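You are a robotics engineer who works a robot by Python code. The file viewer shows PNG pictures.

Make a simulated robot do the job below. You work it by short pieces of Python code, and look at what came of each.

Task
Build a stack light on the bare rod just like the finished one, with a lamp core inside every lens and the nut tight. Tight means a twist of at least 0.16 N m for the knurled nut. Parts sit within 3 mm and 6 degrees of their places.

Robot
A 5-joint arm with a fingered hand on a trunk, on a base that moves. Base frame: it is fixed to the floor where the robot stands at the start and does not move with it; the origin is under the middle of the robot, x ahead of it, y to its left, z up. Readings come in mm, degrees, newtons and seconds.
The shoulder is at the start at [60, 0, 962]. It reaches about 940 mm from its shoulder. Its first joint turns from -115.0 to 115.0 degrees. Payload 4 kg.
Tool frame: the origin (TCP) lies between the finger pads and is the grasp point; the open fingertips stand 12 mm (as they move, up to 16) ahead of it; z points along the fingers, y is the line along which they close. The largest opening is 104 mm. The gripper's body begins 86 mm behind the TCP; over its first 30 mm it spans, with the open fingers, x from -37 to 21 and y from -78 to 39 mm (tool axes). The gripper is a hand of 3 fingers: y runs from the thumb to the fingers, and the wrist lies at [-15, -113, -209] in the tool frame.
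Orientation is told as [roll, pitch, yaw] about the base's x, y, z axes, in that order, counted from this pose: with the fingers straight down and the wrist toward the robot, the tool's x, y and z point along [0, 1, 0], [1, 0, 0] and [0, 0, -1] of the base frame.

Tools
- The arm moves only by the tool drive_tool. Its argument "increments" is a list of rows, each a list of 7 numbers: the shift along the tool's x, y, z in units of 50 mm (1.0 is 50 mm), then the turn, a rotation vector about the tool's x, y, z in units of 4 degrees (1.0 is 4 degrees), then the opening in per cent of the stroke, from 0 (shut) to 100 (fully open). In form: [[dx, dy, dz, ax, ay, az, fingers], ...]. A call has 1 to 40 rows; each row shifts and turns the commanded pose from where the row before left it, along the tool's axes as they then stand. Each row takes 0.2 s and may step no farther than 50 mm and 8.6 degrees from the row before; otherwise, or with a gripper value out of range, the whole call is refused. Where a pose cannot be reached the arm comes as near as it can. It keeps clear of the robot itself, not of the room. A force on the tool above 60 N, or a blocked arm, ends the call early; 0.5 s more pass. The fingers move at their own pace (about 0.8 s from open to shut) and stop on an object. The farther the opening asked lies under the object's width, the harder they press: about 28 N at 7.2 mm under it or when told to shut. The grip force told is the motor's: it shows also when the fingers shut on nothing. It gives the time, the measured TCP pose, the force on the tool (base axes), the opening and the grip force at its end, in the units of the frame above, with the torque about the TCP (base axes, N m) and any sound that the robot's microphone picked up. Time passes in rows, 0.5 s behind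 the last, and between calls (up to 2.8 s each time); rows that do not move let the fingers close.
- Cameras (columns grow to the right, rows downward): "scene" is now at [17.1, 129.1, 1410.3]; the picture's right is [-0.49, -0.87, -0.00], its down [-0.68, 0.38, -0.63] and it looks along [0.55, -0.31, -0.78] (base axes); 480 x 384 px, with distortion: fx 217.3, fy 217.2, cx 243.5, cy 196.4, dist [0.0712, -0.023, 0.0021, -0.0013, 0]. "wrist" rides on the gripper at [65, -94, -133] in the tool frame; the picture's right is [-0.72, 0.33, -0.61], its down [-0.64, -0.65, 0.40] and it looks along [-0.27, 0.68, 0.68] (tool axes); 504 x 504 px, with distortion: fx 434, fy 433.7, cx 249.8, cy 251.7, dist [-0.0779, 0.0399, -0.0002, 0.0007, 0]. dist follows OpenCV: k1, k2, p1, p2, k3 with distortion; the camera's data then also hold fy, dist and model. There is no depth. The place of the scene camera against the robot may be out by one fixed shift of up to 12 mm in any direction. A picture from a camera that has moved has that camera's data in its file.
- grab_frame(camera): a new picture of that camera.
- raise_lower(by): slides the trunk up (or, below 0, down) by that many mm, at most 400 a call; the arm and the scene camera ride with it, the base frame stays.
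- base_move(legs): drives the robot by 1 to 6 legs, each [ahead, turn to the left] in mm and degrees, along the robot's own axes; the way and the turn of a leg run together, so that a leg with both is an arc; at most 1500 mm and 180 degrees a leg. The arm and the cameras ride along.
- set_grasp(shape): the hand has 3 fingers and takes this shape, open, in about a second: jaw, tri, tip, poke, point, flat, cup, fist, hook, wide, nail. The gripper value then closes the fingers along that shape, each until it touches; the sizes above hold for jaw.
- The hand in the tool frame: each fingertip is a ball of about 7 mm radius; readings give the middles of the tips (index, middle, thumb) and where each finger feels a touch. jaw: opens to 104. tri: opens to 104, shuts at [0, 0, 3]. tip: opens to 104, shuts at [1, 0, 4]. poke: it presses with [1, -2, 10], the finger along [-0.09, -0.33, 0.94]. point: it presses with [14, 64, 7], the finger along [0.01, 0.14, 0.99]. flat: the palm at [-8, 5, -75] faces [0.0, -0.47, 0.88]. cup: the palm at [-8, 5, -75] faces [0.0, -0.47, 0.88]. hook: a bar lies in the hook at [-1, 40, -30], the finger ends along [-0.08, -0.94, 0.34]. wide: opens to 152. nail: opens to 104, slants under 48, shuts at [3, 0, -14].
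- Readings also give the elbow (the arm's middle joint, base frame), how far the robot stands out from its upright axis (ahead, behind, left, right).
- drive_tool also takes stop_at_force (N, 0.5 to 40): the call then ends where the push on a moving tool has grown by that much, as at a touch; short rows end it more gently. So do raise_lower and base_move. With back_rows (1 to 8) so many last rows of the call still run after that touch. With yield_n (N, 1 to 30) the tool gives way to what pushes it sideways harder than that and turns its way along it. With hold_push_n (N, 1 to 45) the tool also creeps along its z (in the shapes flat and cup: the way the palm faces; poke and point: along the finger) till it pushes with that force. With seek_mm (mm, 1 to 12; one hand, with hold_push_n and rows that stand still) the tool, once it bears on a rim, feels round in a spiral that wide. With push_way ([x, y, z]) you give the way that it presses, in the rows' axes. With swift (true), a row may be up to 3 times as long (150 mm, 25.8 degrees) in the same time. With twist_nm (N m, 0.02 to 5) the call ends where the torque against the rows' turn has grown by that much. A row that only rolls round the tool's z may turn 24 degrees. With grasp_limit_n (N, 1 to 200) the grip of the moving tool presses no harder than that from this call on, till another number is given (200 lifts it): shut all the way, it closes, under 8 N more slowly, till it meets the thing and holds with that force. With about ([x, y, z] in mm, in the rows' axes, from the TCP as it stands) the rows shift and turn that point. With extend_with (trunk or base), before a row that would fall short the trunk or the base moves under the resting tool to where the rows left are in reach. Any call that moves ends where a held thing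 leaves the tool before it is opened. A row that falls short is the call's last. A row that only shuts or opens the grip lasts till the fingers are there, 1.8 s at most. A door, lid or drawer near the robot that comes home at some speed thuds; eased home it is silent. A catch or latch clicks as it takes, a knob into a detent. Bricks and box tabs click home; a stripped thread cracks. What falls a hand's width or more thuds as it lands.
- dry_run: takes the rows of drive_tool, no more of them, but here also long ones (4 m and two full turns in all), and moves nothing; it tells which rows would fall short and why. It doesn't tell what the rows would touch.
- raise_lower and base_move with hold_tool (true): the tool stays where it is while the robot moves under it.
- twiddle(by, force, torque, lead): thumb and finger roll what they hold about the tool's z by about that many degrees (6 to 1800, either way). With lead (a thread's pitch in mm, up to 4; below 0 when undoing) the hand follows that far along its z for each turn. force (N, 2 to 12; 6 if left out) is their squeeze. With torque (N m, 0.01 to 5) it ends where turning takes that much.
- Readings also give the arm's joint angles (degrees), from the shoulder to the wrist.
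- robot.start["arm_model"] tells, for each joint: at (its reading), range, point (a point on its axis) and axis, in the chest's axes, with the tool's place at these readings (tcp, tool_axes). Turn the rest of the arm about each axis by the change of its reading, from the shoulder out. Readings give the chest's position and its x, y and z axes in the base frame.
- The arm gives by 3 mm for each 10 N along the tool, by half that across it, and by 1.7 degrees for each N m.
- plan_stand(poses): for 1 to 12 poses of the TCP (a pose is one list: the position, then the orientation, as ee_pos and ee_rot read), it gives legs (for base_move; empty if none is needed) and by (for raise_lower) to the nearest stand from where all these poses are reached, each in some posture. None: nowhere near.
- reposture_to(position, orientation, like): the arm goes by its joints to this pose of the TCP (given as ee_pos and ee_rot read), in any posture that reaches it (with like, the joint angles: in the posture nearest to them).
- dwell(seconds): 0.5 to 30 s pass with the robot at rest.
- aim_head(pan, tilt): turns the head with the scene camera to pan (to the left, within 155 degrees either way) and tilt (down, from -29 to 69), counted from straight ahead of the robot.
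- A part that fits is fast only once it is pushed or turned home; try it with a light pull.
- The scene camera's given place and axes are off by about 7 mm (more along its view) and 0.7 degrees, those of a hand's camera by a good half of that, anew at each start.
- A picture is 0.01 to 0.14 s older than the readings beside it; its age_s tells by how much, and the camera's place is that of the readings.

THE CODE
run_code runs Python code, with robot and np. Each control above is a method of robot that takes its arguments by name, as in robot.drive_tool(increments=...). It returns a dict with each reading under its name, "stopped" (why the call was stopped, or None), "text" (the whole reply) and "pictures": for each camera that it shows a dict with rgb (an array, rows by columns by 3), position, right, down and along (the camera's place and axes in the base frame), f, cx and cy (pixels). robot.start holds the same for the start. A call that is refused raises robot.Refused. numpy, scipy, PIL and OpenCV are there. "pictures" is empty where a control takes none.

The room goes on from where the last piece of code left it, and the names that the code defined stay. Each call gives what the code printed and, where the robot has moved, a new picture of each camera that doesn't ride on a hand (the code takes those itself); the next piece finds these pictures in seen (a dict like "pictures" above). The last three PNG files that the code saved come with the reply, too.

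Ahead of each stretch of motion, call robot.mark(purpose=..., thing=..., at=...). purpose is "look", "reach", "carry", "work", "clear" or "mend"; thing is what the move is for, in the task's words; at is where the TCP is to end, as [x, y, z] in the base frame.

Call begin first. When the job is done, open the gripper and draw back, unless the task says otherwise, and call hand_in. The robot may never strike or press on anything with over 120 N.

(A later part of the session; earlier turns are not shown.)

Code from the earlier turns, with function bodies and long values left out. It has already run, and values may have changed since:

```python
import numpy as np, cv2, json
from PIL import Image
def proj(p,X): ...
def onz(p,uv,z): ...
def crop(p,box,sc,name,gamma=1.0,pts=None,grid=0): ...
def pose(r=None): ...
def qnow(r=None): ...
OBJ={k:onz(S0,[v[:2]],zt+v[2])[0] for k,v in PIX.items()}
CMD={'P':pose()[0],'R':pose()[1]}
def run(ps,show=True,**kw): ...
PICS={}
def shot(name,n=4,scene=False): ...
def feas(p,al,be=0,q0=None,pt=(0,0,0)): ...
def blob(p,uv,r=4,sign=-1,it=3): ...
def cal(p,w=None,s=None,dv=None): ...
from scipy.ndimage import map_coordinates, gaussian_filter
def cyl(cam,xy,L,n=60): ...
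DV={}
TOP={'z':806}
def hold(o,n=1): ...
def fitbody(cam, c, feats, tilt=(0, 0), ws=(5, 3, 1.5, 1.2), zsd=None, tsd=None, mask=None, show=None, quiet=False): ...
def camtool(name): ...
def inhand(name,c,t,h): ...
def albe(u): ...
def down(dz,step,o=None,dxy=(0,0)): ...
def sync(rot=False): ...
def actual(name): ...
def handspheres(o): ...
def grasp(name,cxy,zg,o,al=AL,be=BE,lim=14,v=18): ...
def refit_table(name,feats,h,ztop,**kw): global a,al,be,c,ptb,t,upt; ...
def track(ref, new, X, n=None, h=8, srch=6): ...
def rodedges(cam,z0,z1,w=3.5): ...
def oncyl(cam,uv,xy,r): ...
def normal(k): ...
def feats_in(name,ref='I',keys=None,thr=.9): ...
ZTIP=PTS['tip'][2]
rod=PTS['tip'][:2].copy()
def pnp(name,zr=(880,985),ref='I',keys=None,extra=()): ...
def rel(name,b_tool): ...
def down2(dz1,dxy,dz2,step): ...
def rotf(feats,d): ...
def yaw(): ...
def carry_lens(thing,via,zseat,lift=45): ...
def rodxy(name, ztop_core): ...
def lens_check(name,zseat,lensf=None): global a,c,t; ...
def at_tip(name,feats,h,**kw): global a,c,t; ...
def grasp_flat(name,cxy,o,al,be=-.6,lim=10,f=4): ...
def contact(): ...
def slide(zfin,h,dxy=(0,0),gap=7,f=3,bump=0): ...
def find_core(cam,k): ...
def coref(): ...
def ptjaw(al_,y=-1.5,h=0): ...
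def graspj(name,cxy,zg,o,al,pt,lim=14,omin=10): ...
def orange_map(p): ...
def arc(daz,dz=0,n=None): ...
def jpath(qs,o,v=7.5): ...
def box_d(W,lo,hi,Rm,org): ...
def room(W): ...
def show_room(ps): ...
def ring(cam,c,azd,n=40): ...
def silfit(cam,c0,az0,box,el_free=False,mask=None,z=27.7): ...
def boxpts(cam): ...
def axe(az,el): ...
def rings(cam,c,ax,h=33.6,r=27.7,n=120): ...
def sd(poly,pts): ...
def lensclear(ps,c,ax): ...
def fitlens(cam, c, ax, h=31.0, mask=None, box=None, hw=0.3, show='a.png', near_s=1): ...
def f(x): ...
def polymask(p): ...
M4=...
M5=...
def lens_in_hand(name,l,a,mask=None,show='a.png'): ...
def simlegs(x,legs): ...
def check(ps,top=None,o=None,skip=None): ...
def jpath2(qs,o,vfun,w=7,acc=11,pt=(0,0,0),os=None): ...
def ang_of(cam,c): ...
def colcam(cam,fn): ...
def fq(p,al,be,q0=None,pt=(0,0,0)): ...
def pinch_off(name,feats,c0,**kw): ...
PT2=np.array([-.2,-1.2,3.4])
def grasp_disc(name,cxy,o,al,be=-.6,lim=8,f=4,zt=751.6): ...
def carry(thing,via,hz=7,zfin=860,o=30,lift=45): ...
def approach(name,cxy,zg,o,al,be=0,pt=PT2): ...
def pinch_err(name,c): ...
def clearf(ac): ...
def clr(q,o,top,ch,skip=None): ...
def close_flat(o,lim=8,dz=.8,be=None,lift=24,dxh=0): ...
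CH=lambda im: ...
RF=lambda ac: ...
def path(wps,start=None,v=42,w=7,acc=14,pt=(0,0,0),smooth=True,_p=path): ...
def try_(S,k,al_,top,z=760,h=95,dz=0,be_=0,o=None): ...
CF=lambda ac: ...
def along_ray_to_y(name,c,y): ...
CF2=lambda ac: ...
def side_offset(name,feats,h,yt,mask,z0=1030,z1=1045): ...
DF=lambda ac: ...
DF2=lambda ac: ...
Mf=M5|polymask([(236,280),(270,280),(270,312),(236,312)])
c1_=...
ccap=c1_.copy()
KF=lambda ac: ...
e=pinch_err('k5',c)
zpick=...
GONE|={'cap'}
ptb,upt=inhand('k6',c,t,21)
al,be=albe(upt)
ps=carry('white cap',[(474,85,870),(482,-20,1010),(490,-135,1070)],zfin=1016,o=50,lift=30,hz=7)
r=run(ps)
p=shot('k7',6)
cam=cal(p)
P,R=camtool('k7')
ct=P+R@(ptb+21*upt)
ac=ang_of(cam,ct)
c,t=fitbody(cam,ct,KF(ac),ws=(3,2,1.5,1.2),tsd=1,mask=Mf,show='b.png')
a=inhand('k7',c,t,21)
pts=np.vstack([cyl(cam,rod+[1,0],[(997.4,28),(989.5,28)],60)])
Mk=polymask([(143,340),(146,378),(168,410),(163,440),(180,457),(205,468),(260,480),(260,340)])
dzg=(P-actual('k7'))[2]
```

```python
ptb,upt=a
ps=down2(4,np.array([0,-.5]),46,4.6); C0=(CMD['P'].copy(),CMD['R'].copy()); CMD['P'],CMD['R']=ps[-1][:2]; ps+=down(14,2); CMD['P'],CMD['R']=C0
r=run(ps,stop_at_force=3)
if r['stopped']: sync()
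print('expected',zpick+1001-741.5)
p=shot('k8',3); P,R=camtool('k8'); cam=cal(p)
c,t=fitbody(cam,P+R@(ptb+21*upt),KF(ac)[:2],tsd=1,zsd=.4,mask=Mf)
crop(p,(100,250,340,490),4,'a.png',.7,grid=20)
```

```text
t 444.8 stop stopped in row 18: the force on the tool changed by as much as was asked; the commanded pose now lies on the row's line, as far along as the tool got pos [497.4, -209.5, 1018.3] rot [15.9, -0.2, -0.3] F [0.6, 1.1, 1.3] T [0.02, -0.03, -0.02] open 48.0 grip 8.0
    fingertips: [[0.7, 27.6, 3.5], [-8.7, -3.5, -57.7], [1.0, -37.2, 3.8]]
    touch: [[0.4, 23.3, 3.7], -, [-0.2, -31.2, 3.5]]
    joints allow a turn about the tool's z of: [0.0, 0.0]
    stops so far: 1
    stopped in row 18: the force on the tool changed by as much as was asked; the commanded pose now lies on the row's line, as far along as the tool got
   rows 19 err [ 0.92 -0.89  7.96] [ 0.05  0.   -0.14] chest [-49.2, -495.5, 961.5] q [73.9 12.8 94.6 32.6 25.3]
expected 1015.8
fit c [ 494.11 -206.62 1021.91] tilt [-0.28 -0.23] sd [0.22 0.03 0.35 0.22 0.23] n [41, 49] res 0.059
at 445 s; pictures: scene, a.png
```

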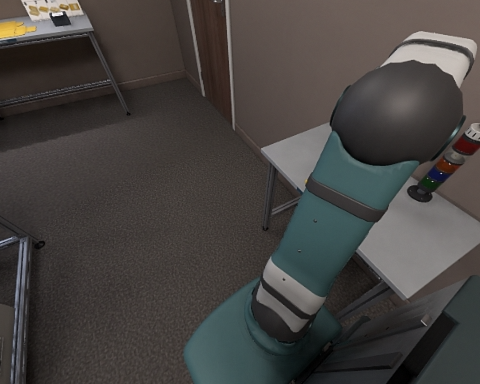

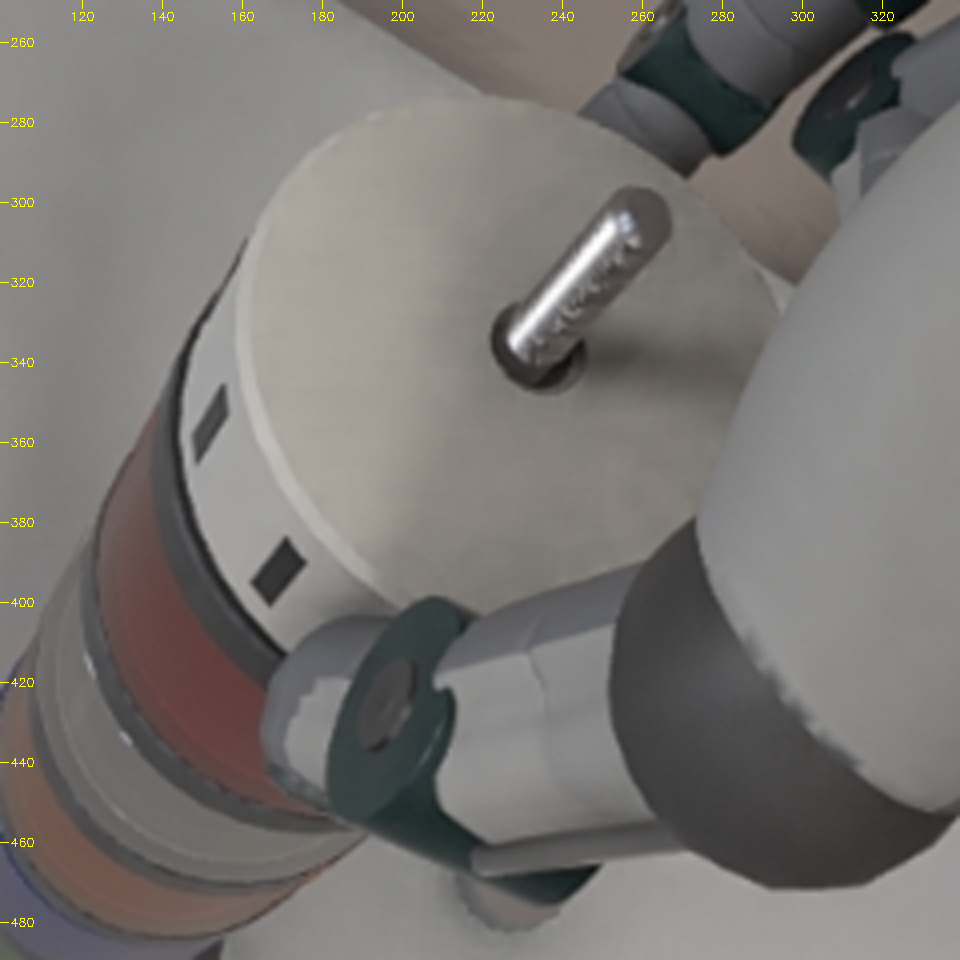

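```python
TOP['z']=1023
def views(X,n=6,minel=None,maxel=90,t0=0):
    out=[]
    for k,p_ in PICS.items():
        if p_['rgb'].shape[0]!=504: continue
        cm_=cal(p_); d=X-cm_['position']; D=np.linalg.norm(d)
        if d@cm_['along']<.75*D: continue
        u=proj(cm_,X)[0]; el=np.degrees(np.arcsin(-d[2]/D))
        if not(25<u[0]<479 and 25<u[1]<479) or el>maxel: continue
        if u[0]>235 and u[1]>140 or (u[0]>165 and u[1]>400): continue
        out.append((D,k,u,el))
    return sorted(out,key=lambda x:x[0])[:n]
def upcrop(k,X,half=26,sc=11):
    cm_=cal(PICS[k]); d=X-cm_['position']; d/=np.linalg.norm(d); rt=np.cross(d,[0,0,1.]); rt/=np.linalg.norm(rt); up=np.cross(rt,d)
    g=np.arange(-half,half,1/sc); G=X+g[None,:,None]*rt-g[:,None,None]*up; U=proj(cm_,G.reshape(-1,3)).reshape(len(g),len(g),2).astype(np.float32)
    a=cv2.remap(cm_['rgb'].astype(np.float32),U[...,0],U[...,1],cv2.INTER_CUBIC); return np.ascontiguousarray((np.clip(a/255,0,1)**.7*255).astype(np.uint8))
def sheet2(X,name,**kw):
    ims=[]
    for D,k,u,el in views(X,**kw):
        a=upcrop(k,X); cv2.putText(a,f'{k} D{D:.0f} el{el:.0f}',(5,25),0,.8,(255,255,0),2); ims.append(a)
    ims+=[np.zeros_like(ims[0])]*(6-len(ims)); Image.fromarray(np.vstack([np.hstack(ims[:3]),np.hstack(ims[3:])])).save(name)
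sheet2(np.array([686,-373,1040.]),'a.png',maxel=12)
sheet2(np.array([545,-299,748.]),'b.png',maxel=50)
sheet2(np.array([371,-103,748.]),'c.png')
```

```text
Traceback (most recent call last):
  File "code210", line 24, in <module>
    sheet2(np.array([371,-103,748.]),'c.png')
    ~~~~~~^^^^^^^^^^^^^^^^^^^^^^^^^^^^^^^^^^^
  File "code210", line 21, in sheet2
    ims+=[np.zeros_like(ims[0])]*(6-len(ims)); Image.fromarray(np.vstack([np.hstack(ims[:3]),np.hstack(ims[3:])])).save(name)
                        ~~~^^^
IndexError: list index out of range
at 445 s; pictures: a.png, b.png
```

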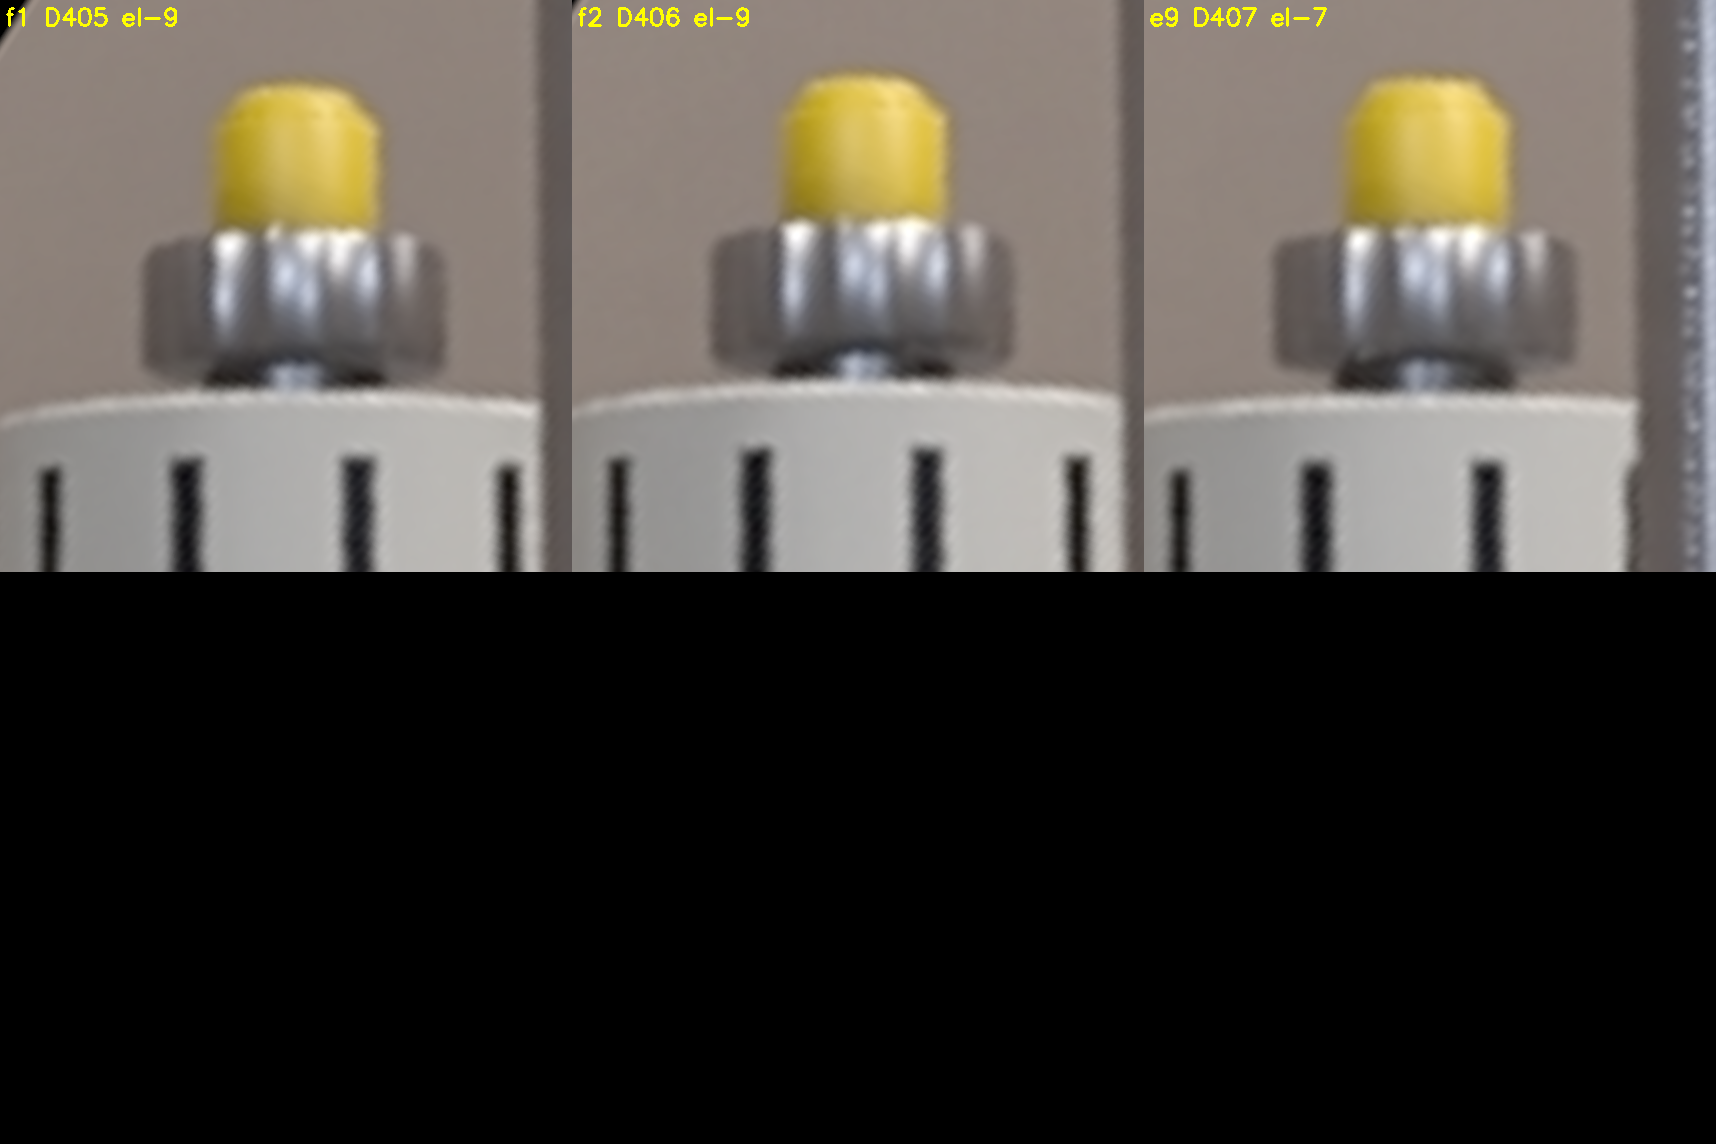

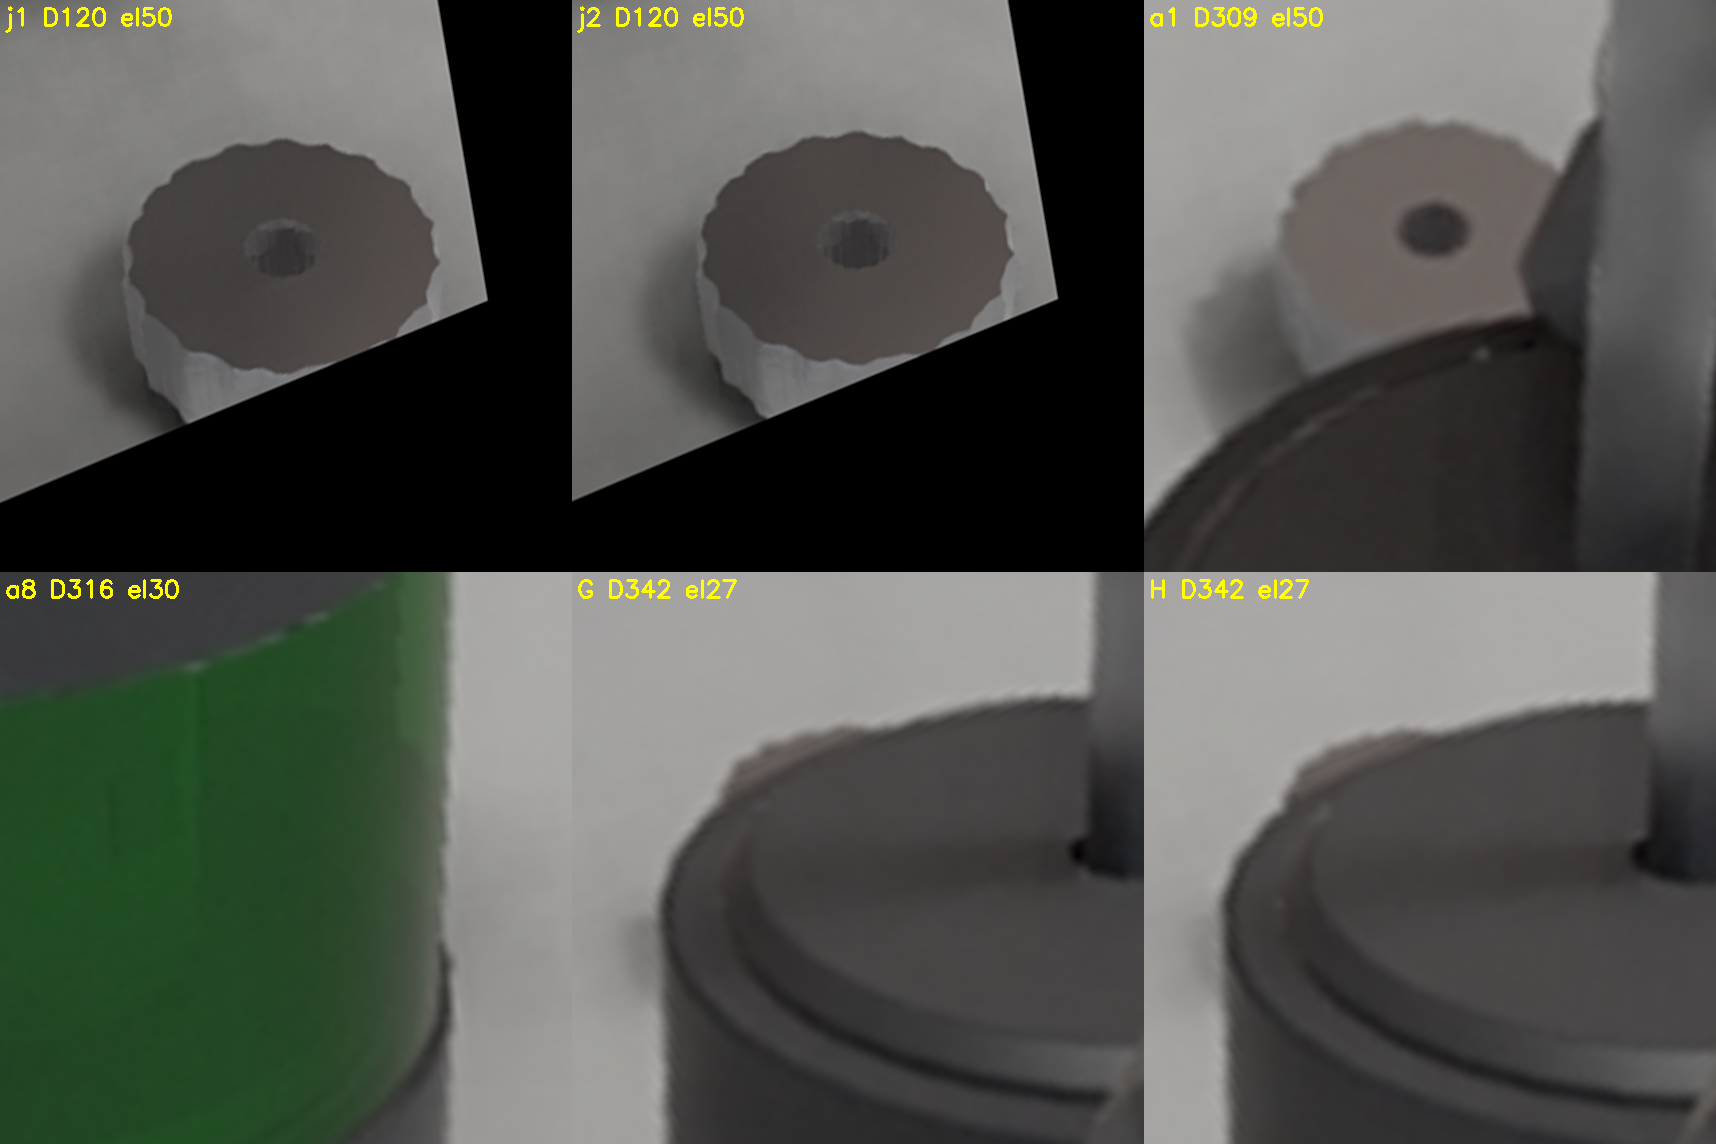

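```python
cm_=cal(PICS['e9']); zs=np.arange(1015,1045,.05)
v_=cm_['position']-np.r_[rod,1030]; v_[2]=0; v_/=np.linalg.norm(v_); l_=np.cross([0,0,1.],v_)
prof=[]
for off_ in np.linspace(-1.5,1.5,7):
    X=np.c_[np.tile(rod+.5*l_[:2]*0+v_[:2]*np.sqrt(8.7-off_**2)+l_[:2]*off_,(len(zs),1)),zs]; u=proj(cm_,X); ok=(u[:,1]>1)&(u[:,0]>1)
    g=map_coordinates(cm_['rgb'].mean(2),[u[ok,1],u[ok,0]],order=3); z_=zs[ok]; m=z_>1026.5; g=g[m]-np.polyval(np.polyfit(z_[m],g[m],3),z_[m])
    fs=np.linspace(.25,1.6,600); A=np.abs(np.exp(-2j*np.pi*fs[:,None]*z_[m])@g); prof.append(A)
A=np.mean(prof,0); print('pitch',1/fs[A.argmax()],z_[m][[0,-1]])
a=upcrop('e9',np.r_[rod,1030.],half=14,sc=30); Image.fromarray(a).save('a.png')
ims=[]
for k in('f6','h8','g6'):
    a=upcrop(k,np.array([686,-373,1040.]),half=30,sc=10); cm_=cal(PICS[k],dv=DV[k]); ims.append(a)
Image.fromarray(np.hstack(ims)).save('b.png')
ims=[upcrop(k,np.array([371,-103,748.]),half=20,sc=12) for k in('g9',)]
for k,p_ in PICS.items():
    if p_['rgb'].shape[0]==504:
        cm_=cal(p_); X=np.array([371,-103,748.]); d=X-cm_['position']; u=proj(cm_,X)[0]
        if d@cm_['along']>.7*np.linalg.norm(d) and 10<u[0]<494 and 10<u[1]<494:
            px=p_['rgb'][int(u[1]),int(u[0])]
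            if px[0]>1.6*px[2]: print(k,np.linalg.norm(d).round(),u.round()); ims.append(upcrop(k,X,half=20,sc=12))
Image.fromarray(np.hstack(ims[1:5])).save('c.png')
```

```text
pitch 3.2404652420881797 [1026.55 1043.1 ]
h1 223.0 [475. 431.]
h2 223.0 [474. 431.]
at 445 s; pictures: a.png, b.png, c.png
```

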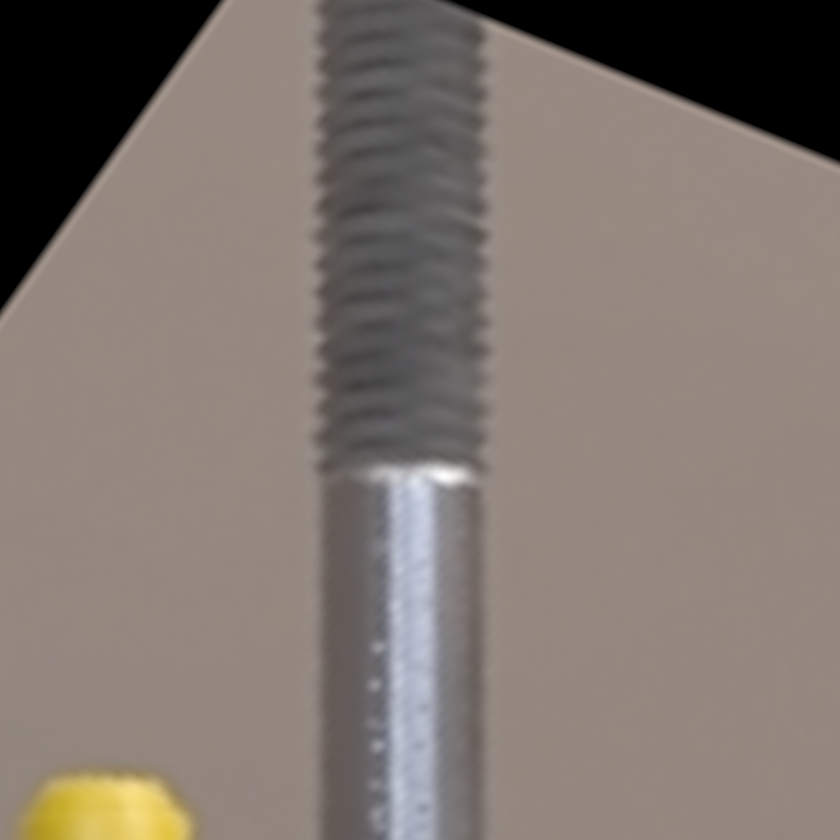

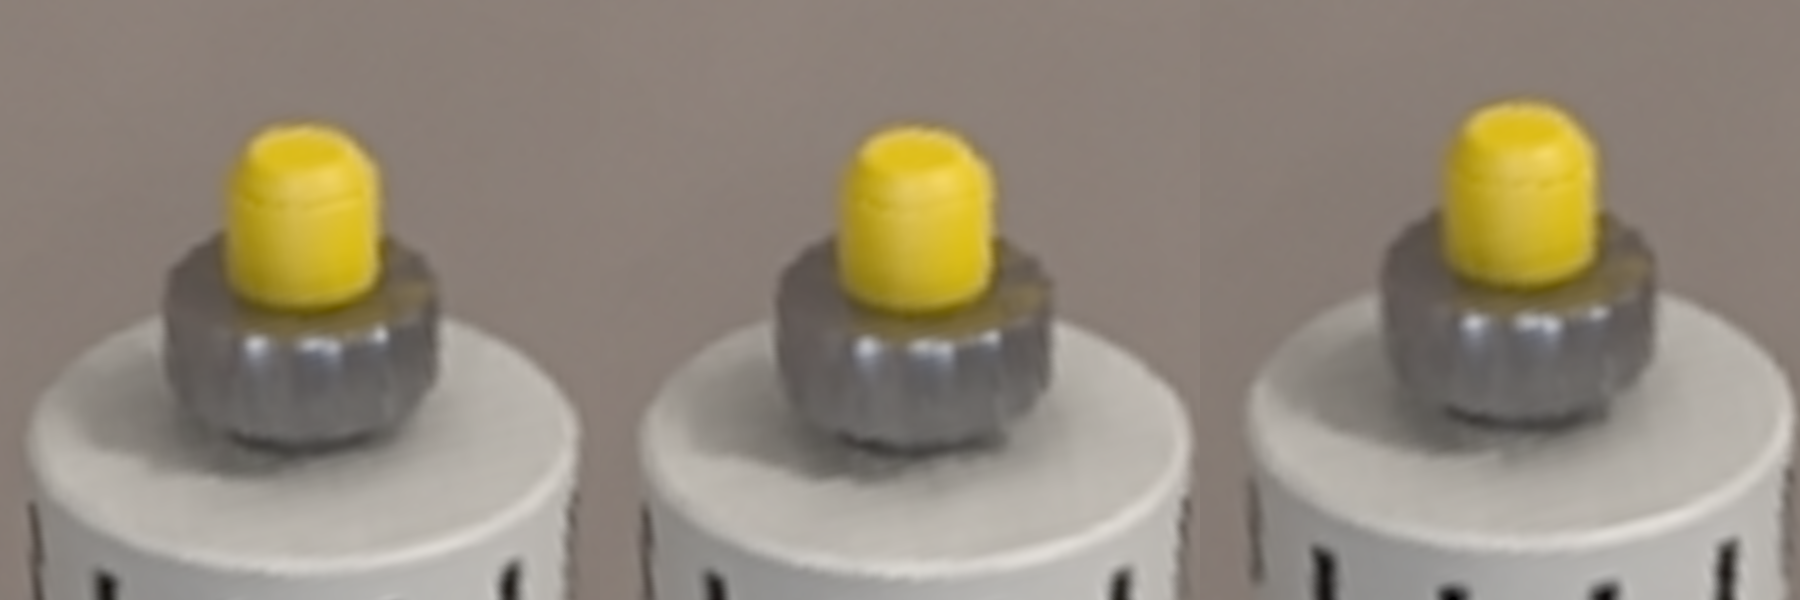

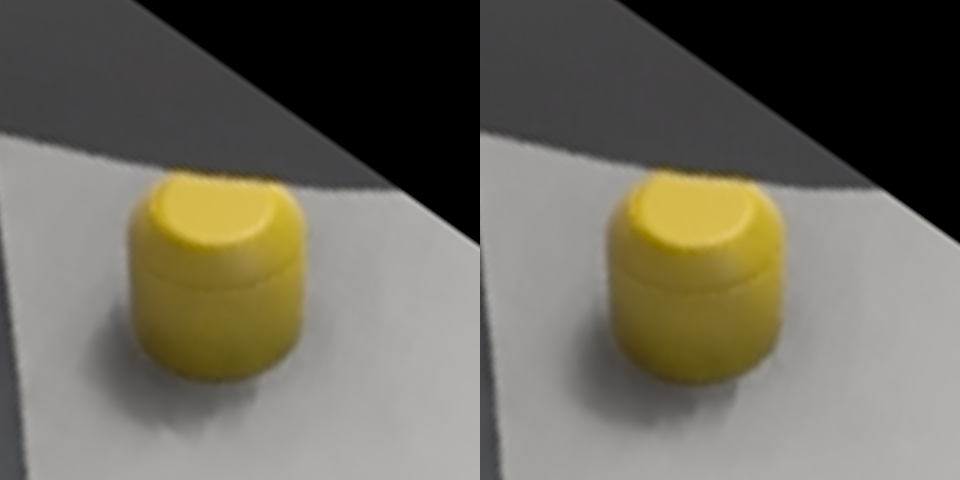

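```python
OBJ['nut'][:2]=[544.8,-298.8]
Pg,Rg,qg=feas((*OBJ['nut'][:2],751.5),0,0,np.array([80,40,100,0,0.]),PT2); pg=Pg+[0,0,48]; print(Pg,qg,clr(qg,46,1023,None,'nut'))
s0=CMD['P'].copy(); z0=CMD['R'][:,2]; q=qnow(); qs=[]
for p_,a_ in[(s0-z0*25,16),(s0-z0*50+[0,-6,6],14),((520,-275,1060),7),((540,-305,950),1),(pg+[0,-2,40],0),(pg,0)]:
    q=feas(p_,a_,0,q)[2]; qs.append(q)
CMD['o']=74
ps=jpath2(qs,74,lambda p:42 if p[2]>860 else 28,os=[74,74,66,54,52,52]); CMD['o']=0
check(ps,skip='nut'); print(len(ps))
```

```text
[ 545.94 -298.36  754.9 ] [ 81.95  38.02 100.66   4.31  -0.  ] (24, 82, 181, 0)
clear rod [5, 17, 39, 47, 49, 59, 62, 43, 28, 26, 26, 25, 25] model 81.0 wall 164.0 {}
13
at 445 s; pictures: none, as the robot has not moved
```

```python
robot.mark(purpose='clear',thing='white cap',at=[float(v) for v in s0-z0*50])
r=run(hold(74,1),show=False); assert not r['stopped']
robot.mark(purpose='reach',thing='knurled nut',at=[float(v) for v in Pg])
r=run(ps); assert not r['stopped']
p=shot('k9',4,scene=True); cam=cal(p)
crop(p,(0,0,504,504),2,'a.png',.8,grid=50,pts=cyl(cam,OBJ['nut'][:2],[(757,13.8),(745,13.8)],30))
print(camtool('k9')[0]-CMD['P'],actual('k9')-CMD['P'])
Image.fromarray(upcrop('k9',np.r_[OBJ['nut'][:2],750],half=22,sc=20)).save('b.png')
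```

```text
t 449.1 stop None pos [544.8, -297.3, 803.6] rot [0.1, 0.0, 11.2] F [-0.6, 0.2, -0.6] T [0.01, -0.02, -0.02] open 55.2 grip 0.0
    fingertips: [[-0.2, 34.0, 3.7], [-9.6, -3.7, -46.7], [-0.1, -34.8, 3.1]]
    joints allow a turn about the tool's z of: [0.0, 0.0]
    stops so far: 1
   rows 13 err [-1.14  1.06  0.7 ] [ 0.1   0.02 -0.3 ] chest [-49.0, -495.6, 961.5] q [ 81.9  32.6 100.7   9.7   0.4]
[-1.75  1.51  0.36] [-1.44  1.29  0.53]
at 449 s; pictures: scene, a.png, b.png
```

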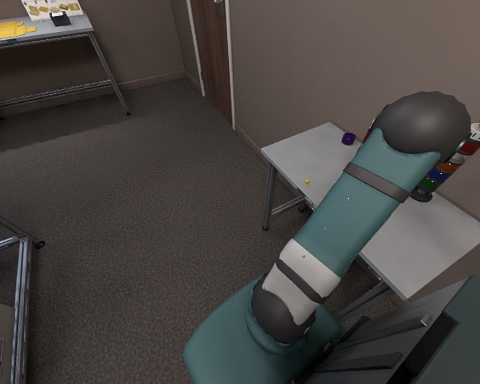

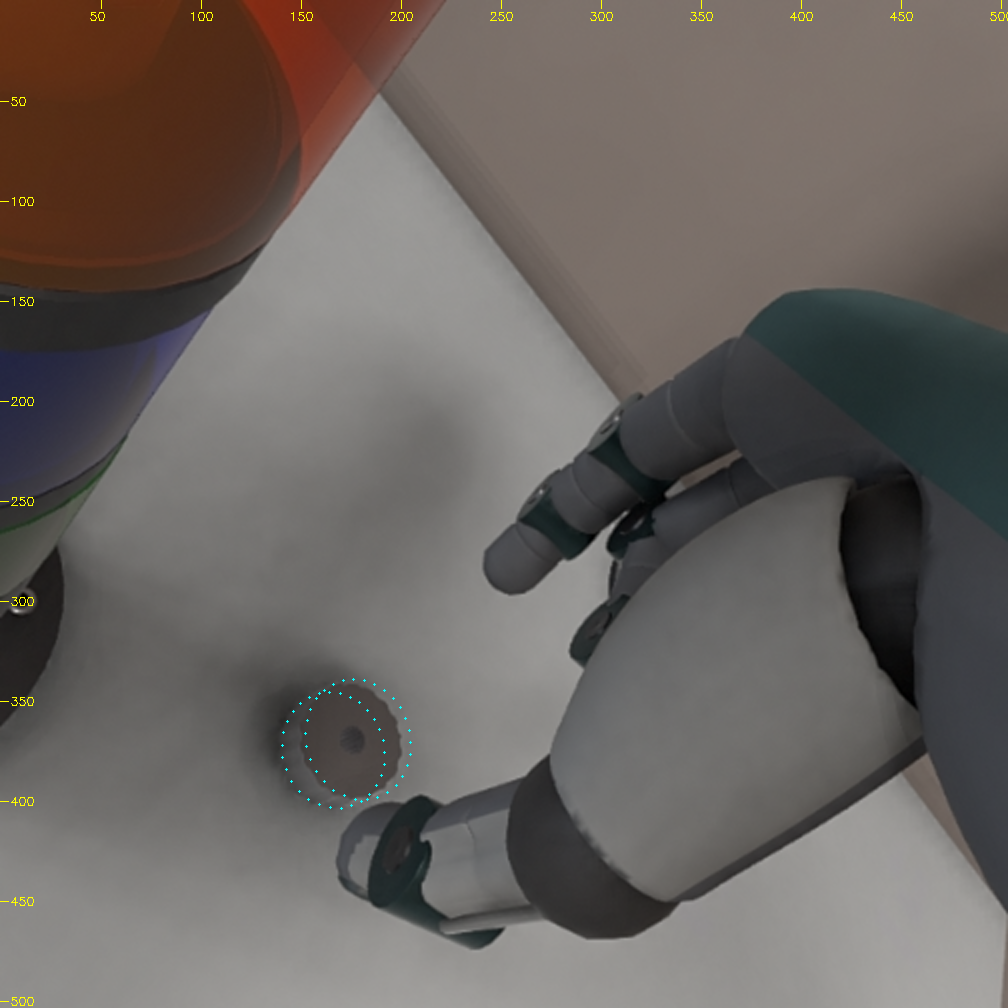

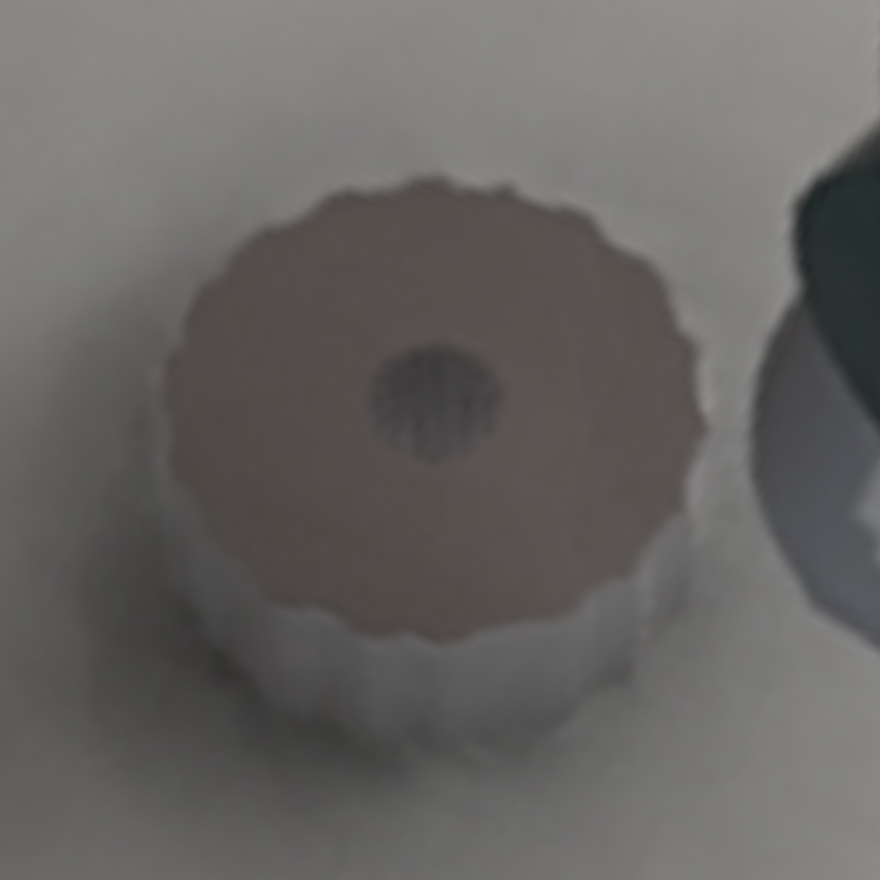

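```python
NF=lambda ac:[('c',0,13.25,0,360,1)]
res={}
for nm in('k9','j1','j2'):
    cm_=cal(PICS[nm],dv=np.r_[actual(nm)-camtool(nm)[0],0,0,0])
    c_,t_=fitbody(cm_,np.r_[544.8,-298.8,754],NF(0),ws=(7,4,2.5,2),tsd=.1,show='b.png' if nm=='k9' else 'a.png'); res[nm]=(cm_,c_)
A=np.zeros((3,3)); b=np.zeros(3)
for nm in('k9','j1'):
    o_=res[nm][0]['position']; d=res[nm][1]-o_; d/=np.linalg.norm(d); M_=np.eye(3)-np.outer(d,d); A+=M_; b+=M_@o_
print(np.linalg.solve(A,b))
```

```text
fit c [ 545.29 -298.73  753.72] tilt [-0.01 -0.02] sd [0.18 0.09 0.33 0.1  0.1 ] n [90] res 0.181
fit c [ 544.59 -298.34  754.37] tilt [-0.02 -0.03] sd [0.13 0.07 0.16 0.1  0.09] n [81] res 0.166
fit c [ 544.97 -298.66  754.97] tilt [-0.01 -0.04] sd [0.13 0.08 0.16 0.09 0.1 ] n [88] res 0.146
[ 545.76 -298.88  752.93]
at 449 s; pictures: b.png, a.png
```

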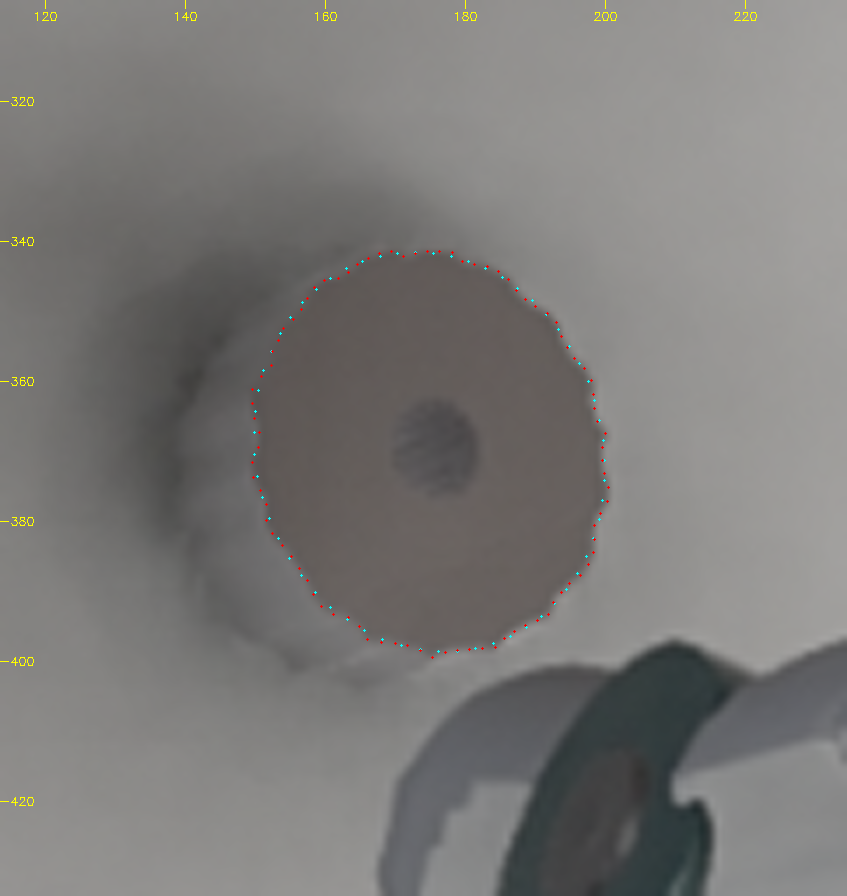

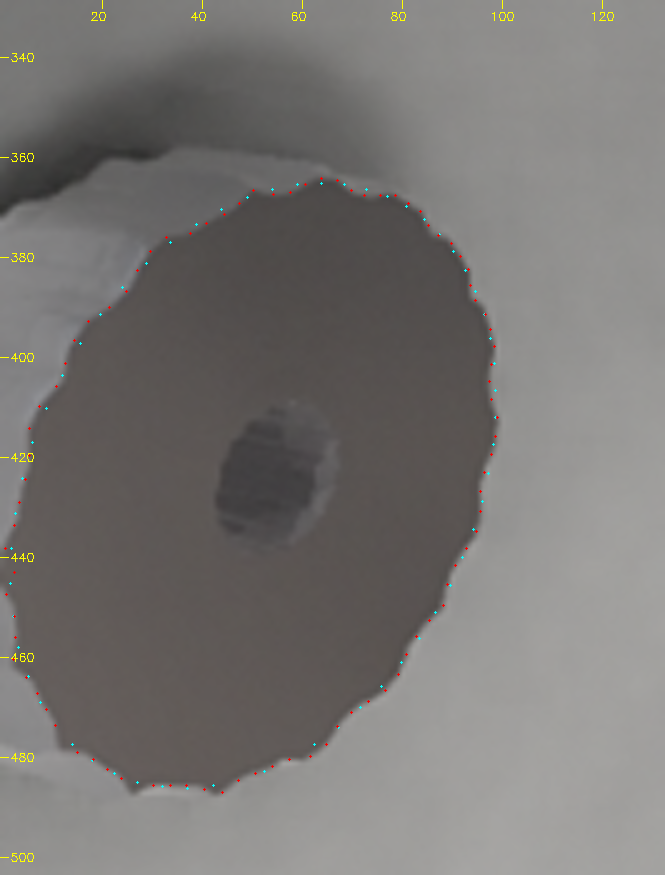

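```python
cn_=np.array([545.05,-298.7,754.2])+(camtool('k9')[0]-actual('k9'))
e=camtool('k9')[0]-CMD['P']
r=run(path([(cn_[0]-e[0],cn_[1]-e[1],752.2,0,0,42,18)],pt=PT2,acc=9),show=False); assert not r['stopped']
r=run(down(2.6,1.3),stop_at_force=3)
if r['stopped']: sync()
p=shot('l1',3); cam=cal(p); P,R=camtool('l1')
c,t=fitbody(cam,np.r_[cn_[:2],754.2+(P-actual('l1'))[2]],NF(0),ws=(7,4,2.5,2),tsd=.1,zsd=.3,show='b.png',mask=M5)
e=pinch_err('l1',c); print('tips below top',c[2]-(P+R@PT2)[2])
```

```text
t 451.1 stop None pos [547.1, -299.3, 752.3] rot [0.0, -0.1, 11.2] F [0.0, -0.3, 0.2] T [0.01, 0.03, 0.02] open 43.4 grip 0.0
    fingertips: [[0.7, 29.2, 4.4], [-9.6, -3.7, -46.7], [0.0, -29.1, 3.0]]
    joints allow a turn about the tool's z of: [0.0, 0.0]
    stops so far: 1
   rows 2 err [-0.53  0.26 -0.7 ] [ 0.02 -0.1  -0.17] chest [-49.0, -495.6, 961.5] q [ 82.1  38.3 100.8   3.9   0.2]
fit c [ 545.05 -298.44  753.87] tilt [ 0.02 -0.05] sd [0.14 0.07 0.18 0.09 0.09] n [86] res 0.161
centre off the pinch line 0.14 y -1.7
tips below top 4.497482854070654
at 451 s; pictures: scene, b.png
```

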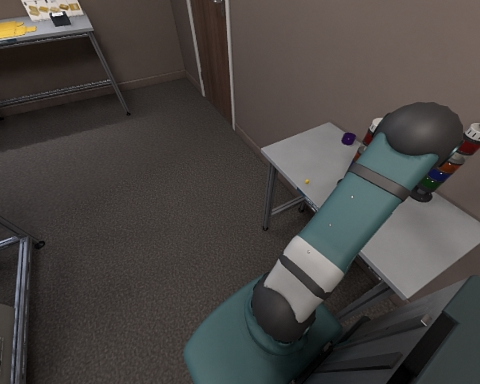

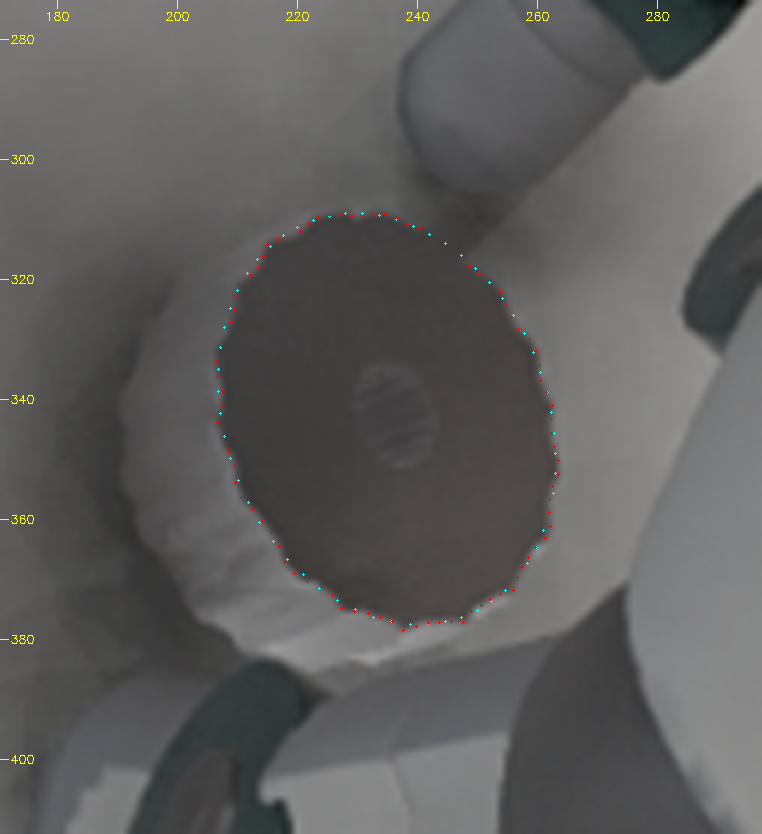

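```python
r=run(hold(0),grasp_limit_n=6); assert not r['stopped'] and 17<r['opening']<32
zpick=pose()[0][2]
r=run(down(-20,7)); assert not r['stopped'] and r['opening']>15
p=shot('l2',3); cam=cal(p); P,R=camtool('l2')
Mn=polymask([(186,400),(190,375),(203,362),(226,359),(240,364),(262,361),(280,350),(330,350),(330,450),(186,450)])
c,t=fitbody(cam,P+R@np.array([0,-1.5,-1.1]),NF(0),ws=(7,4,2.5,2),tsd=1,zsd=.5,show='b.png',mask=Mn); pinch_err('l2',c); print('tips below top',c[2]-(P+R@PT2)[2])
crop(p,(150,260,330,420),5,'a.png',.6,grid=20)
```

```text
t 452.4 stop None pos [547.1, -299.3, 752.3] rot [0.0, -0.1, 11.2] F [0.8, 0.0, 0.2] T [0.01, 0.01, 0.0] open 21.8 grip 6.2
    mean force: [-0.02, -0.16, 0.02]
    fingertips: [[0.0, 17.0, 4.2], [-8.9, -3.4, -48.9], [0.2, -19.6, 3.1]]
    touch: [[0.0, 13.6, 3.9], -, [0.6, -13.9, 2.8]]
    joints allow a turn about the tool's z of: [0.0, 0.0]
    stops so far: 1
   rows 1 err [-0.53  0.26 -0.7 ] [ 0.02 -0.1  -0.17] chest [-49.1, -495.6, 961.5] q [ 82.1  38.3 100.8   3.9   0.2]
t 453.4 stop None pos [547.4, -300.1, 772.8] rot [0.1, -0.1, 11.2] F [-0.4, -0.7, -0.7] T [-0.03, 0.03, 0.03] open 19.8 grip 6.0
    fingertips: [[1.0, 17.6, 3.9], [-8.9, -3.1, -57.8], [-0.6, -19.9, 3.0]]
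    touch: [[-0.5, 13.9, 3.9], -, [1.4, -14.1, 2.5]]
    joints allow a turn about the tool's z of: [0.0, 0.0]
    stops so far: 1
   rows 3 err [-0.23 -0.54 -0.2 ] [ 0.12 -0.08 -0.17] chest [-49.1, -495.6, 961.5] q [ 82.1  36.1 100.6   6.3   0.3]
fit c [ 548.38 -296.89  774.3 ] tilt [ 0.21 -0.33] sd [0.33 0.11 0.39 0.32 0.42] n [67] res 0.182
centre off the pinch line 0.29 y 1.2
tips below top 4.772823906511007
at 453 s; pictures: scene, b.png, a.png
```

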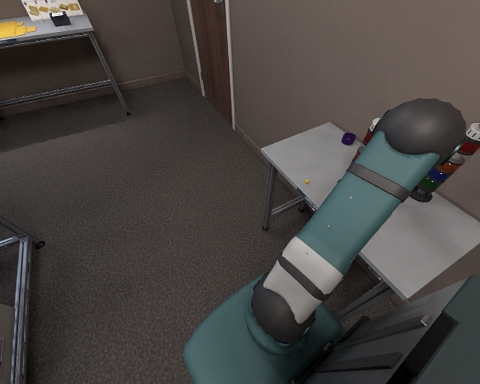

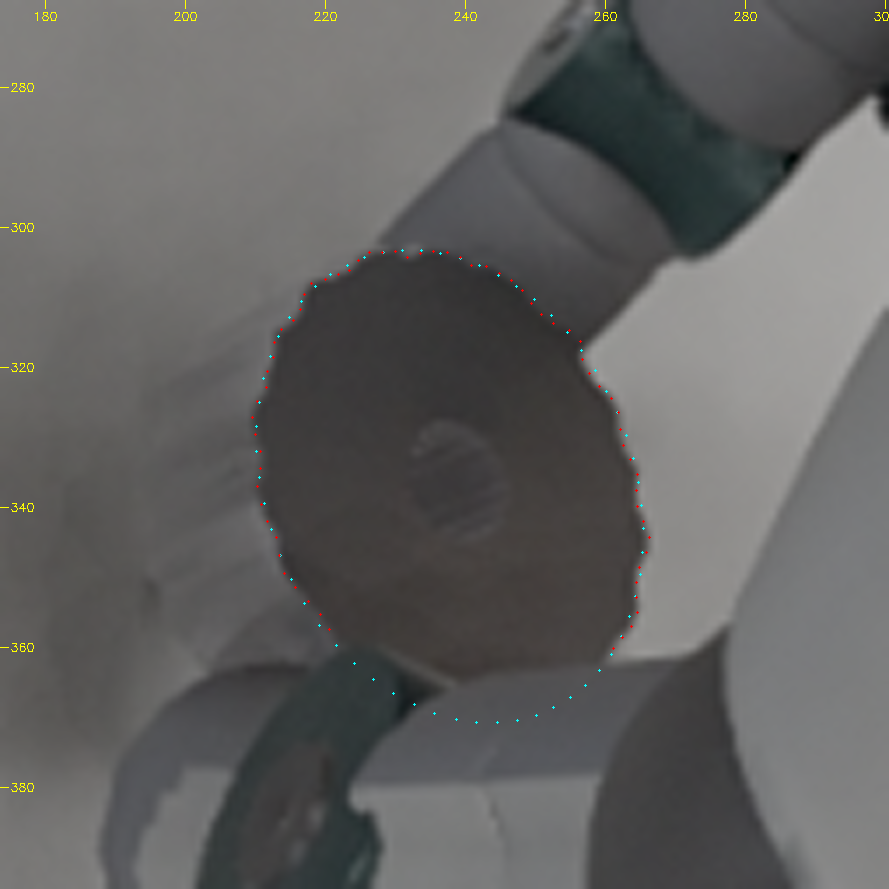

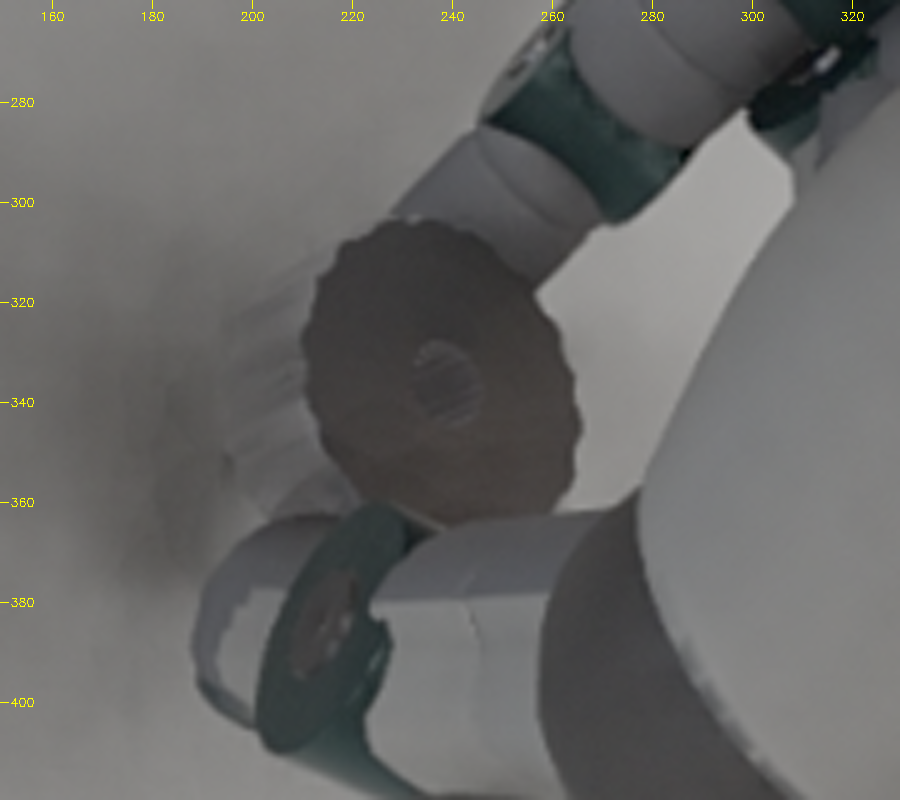

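```python
GONE|={'nut'}
c=along_ray_to_y('l2',c,.7); ptb,upt=inhand('l2',c,np.zeros(2),15.2); al,be=0,0; print(ptb,albe(upt))
EROD=np.array([0.,.6,-.5])
ps=carry('knurled nut',[(548,-303,880),(540,-290,1020),(515,-245,1070)],zfin=1064,o=25,lift=30,hz=7)
r=run(ps); assert not r['stopped']
p=shot('l3',6); cam=cal(p); P,R=camtool('l3'); ct=P+R@(ptb+15.2*upt); ac=ang_of(cam,ct)
c,t=fitbody(cam,ct,NF(0),ws=(4,2.5,2),tsd=1,zsd=.3,show='b.png',mask=Mn); a=inhand('l3',c,t,15.2); print(a,albe(a[1]))
print('bottom cam',P+R@a[0],'readings',pose()[0]+pose()[1]@a[0],'cmd',CMD['P']+CMD['R']@a[0])
pts=np.vstack([cyl(cam,rod,[(1022,27.9),(1022.3,3.95)],60),proj(cam,[[*rod,z] for z in np.linspace(1023,ZTIP,8)])])
crop(p,(60,260,300,470),4,'a.png',.7,grid=20,pts=pts)
```

```text
[ 0.41  0.68 13.11] (np.float64(0.16065397463891834), np.float64(0.06279327120187198))
clear rod [25, 27, 27, 27, 38, 58, 61, 54, 52, 33, 23, 14] model 79.0 wall 170.0 {}
[(109, -279), (111, -256), (111, -221), (111, -180), (110, -139), (107, -98), (101, -57), (90, -17), (63, 12), (30, 19), (7, 16), (0, 7)] 12
t 456.3 stop None pos [492.8, -208.4, 1071.5] rot [0.0, -0.1, 21.2] F [0.2, 0.4, -0.8] T [0.05, -0.04, 0.01] open 20.9 grip 6.3
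    fingertips: [[-0.5, 18.6, 4.7], [-9.5, -2.2, -58.5], [0.6, -18.7, 3.0]]
    touch: [[-0.6, 12.6, 3.9], -, [1.0, -14.1, 3.0]]
    joints allow a turn about the tool's z of: [0.0, 0.0]
    stops so far: 1
   rows 12 err [-0.08 -1.39  0.37] [ 0.04 -0.09 -0.07] chest [-49.1, -495.5, 961.5] q [72.3 14.2 82.1 46.7 -0.1]
fit c [ 492.45 -206.12 1073.39] tilt [ 0.16 -0.64] sd [0.25 0.05 0.28 0.28 0.36] n [59] res 0.146
(array([ 0.7 ,  0.59, 13.06]), array([-0.02,  0.  , -1.  ])) (np.float64(-0.8855027641992496), np.float64(0.02814097527974939))
bottom cam [ 492.41 -205.95 1058.19] readings [ 493.11 -207.52 1058.44] cmd [ 493.17 -206.15 1058.07]
at 456 s; pictures: scene, b.png, a.png
```

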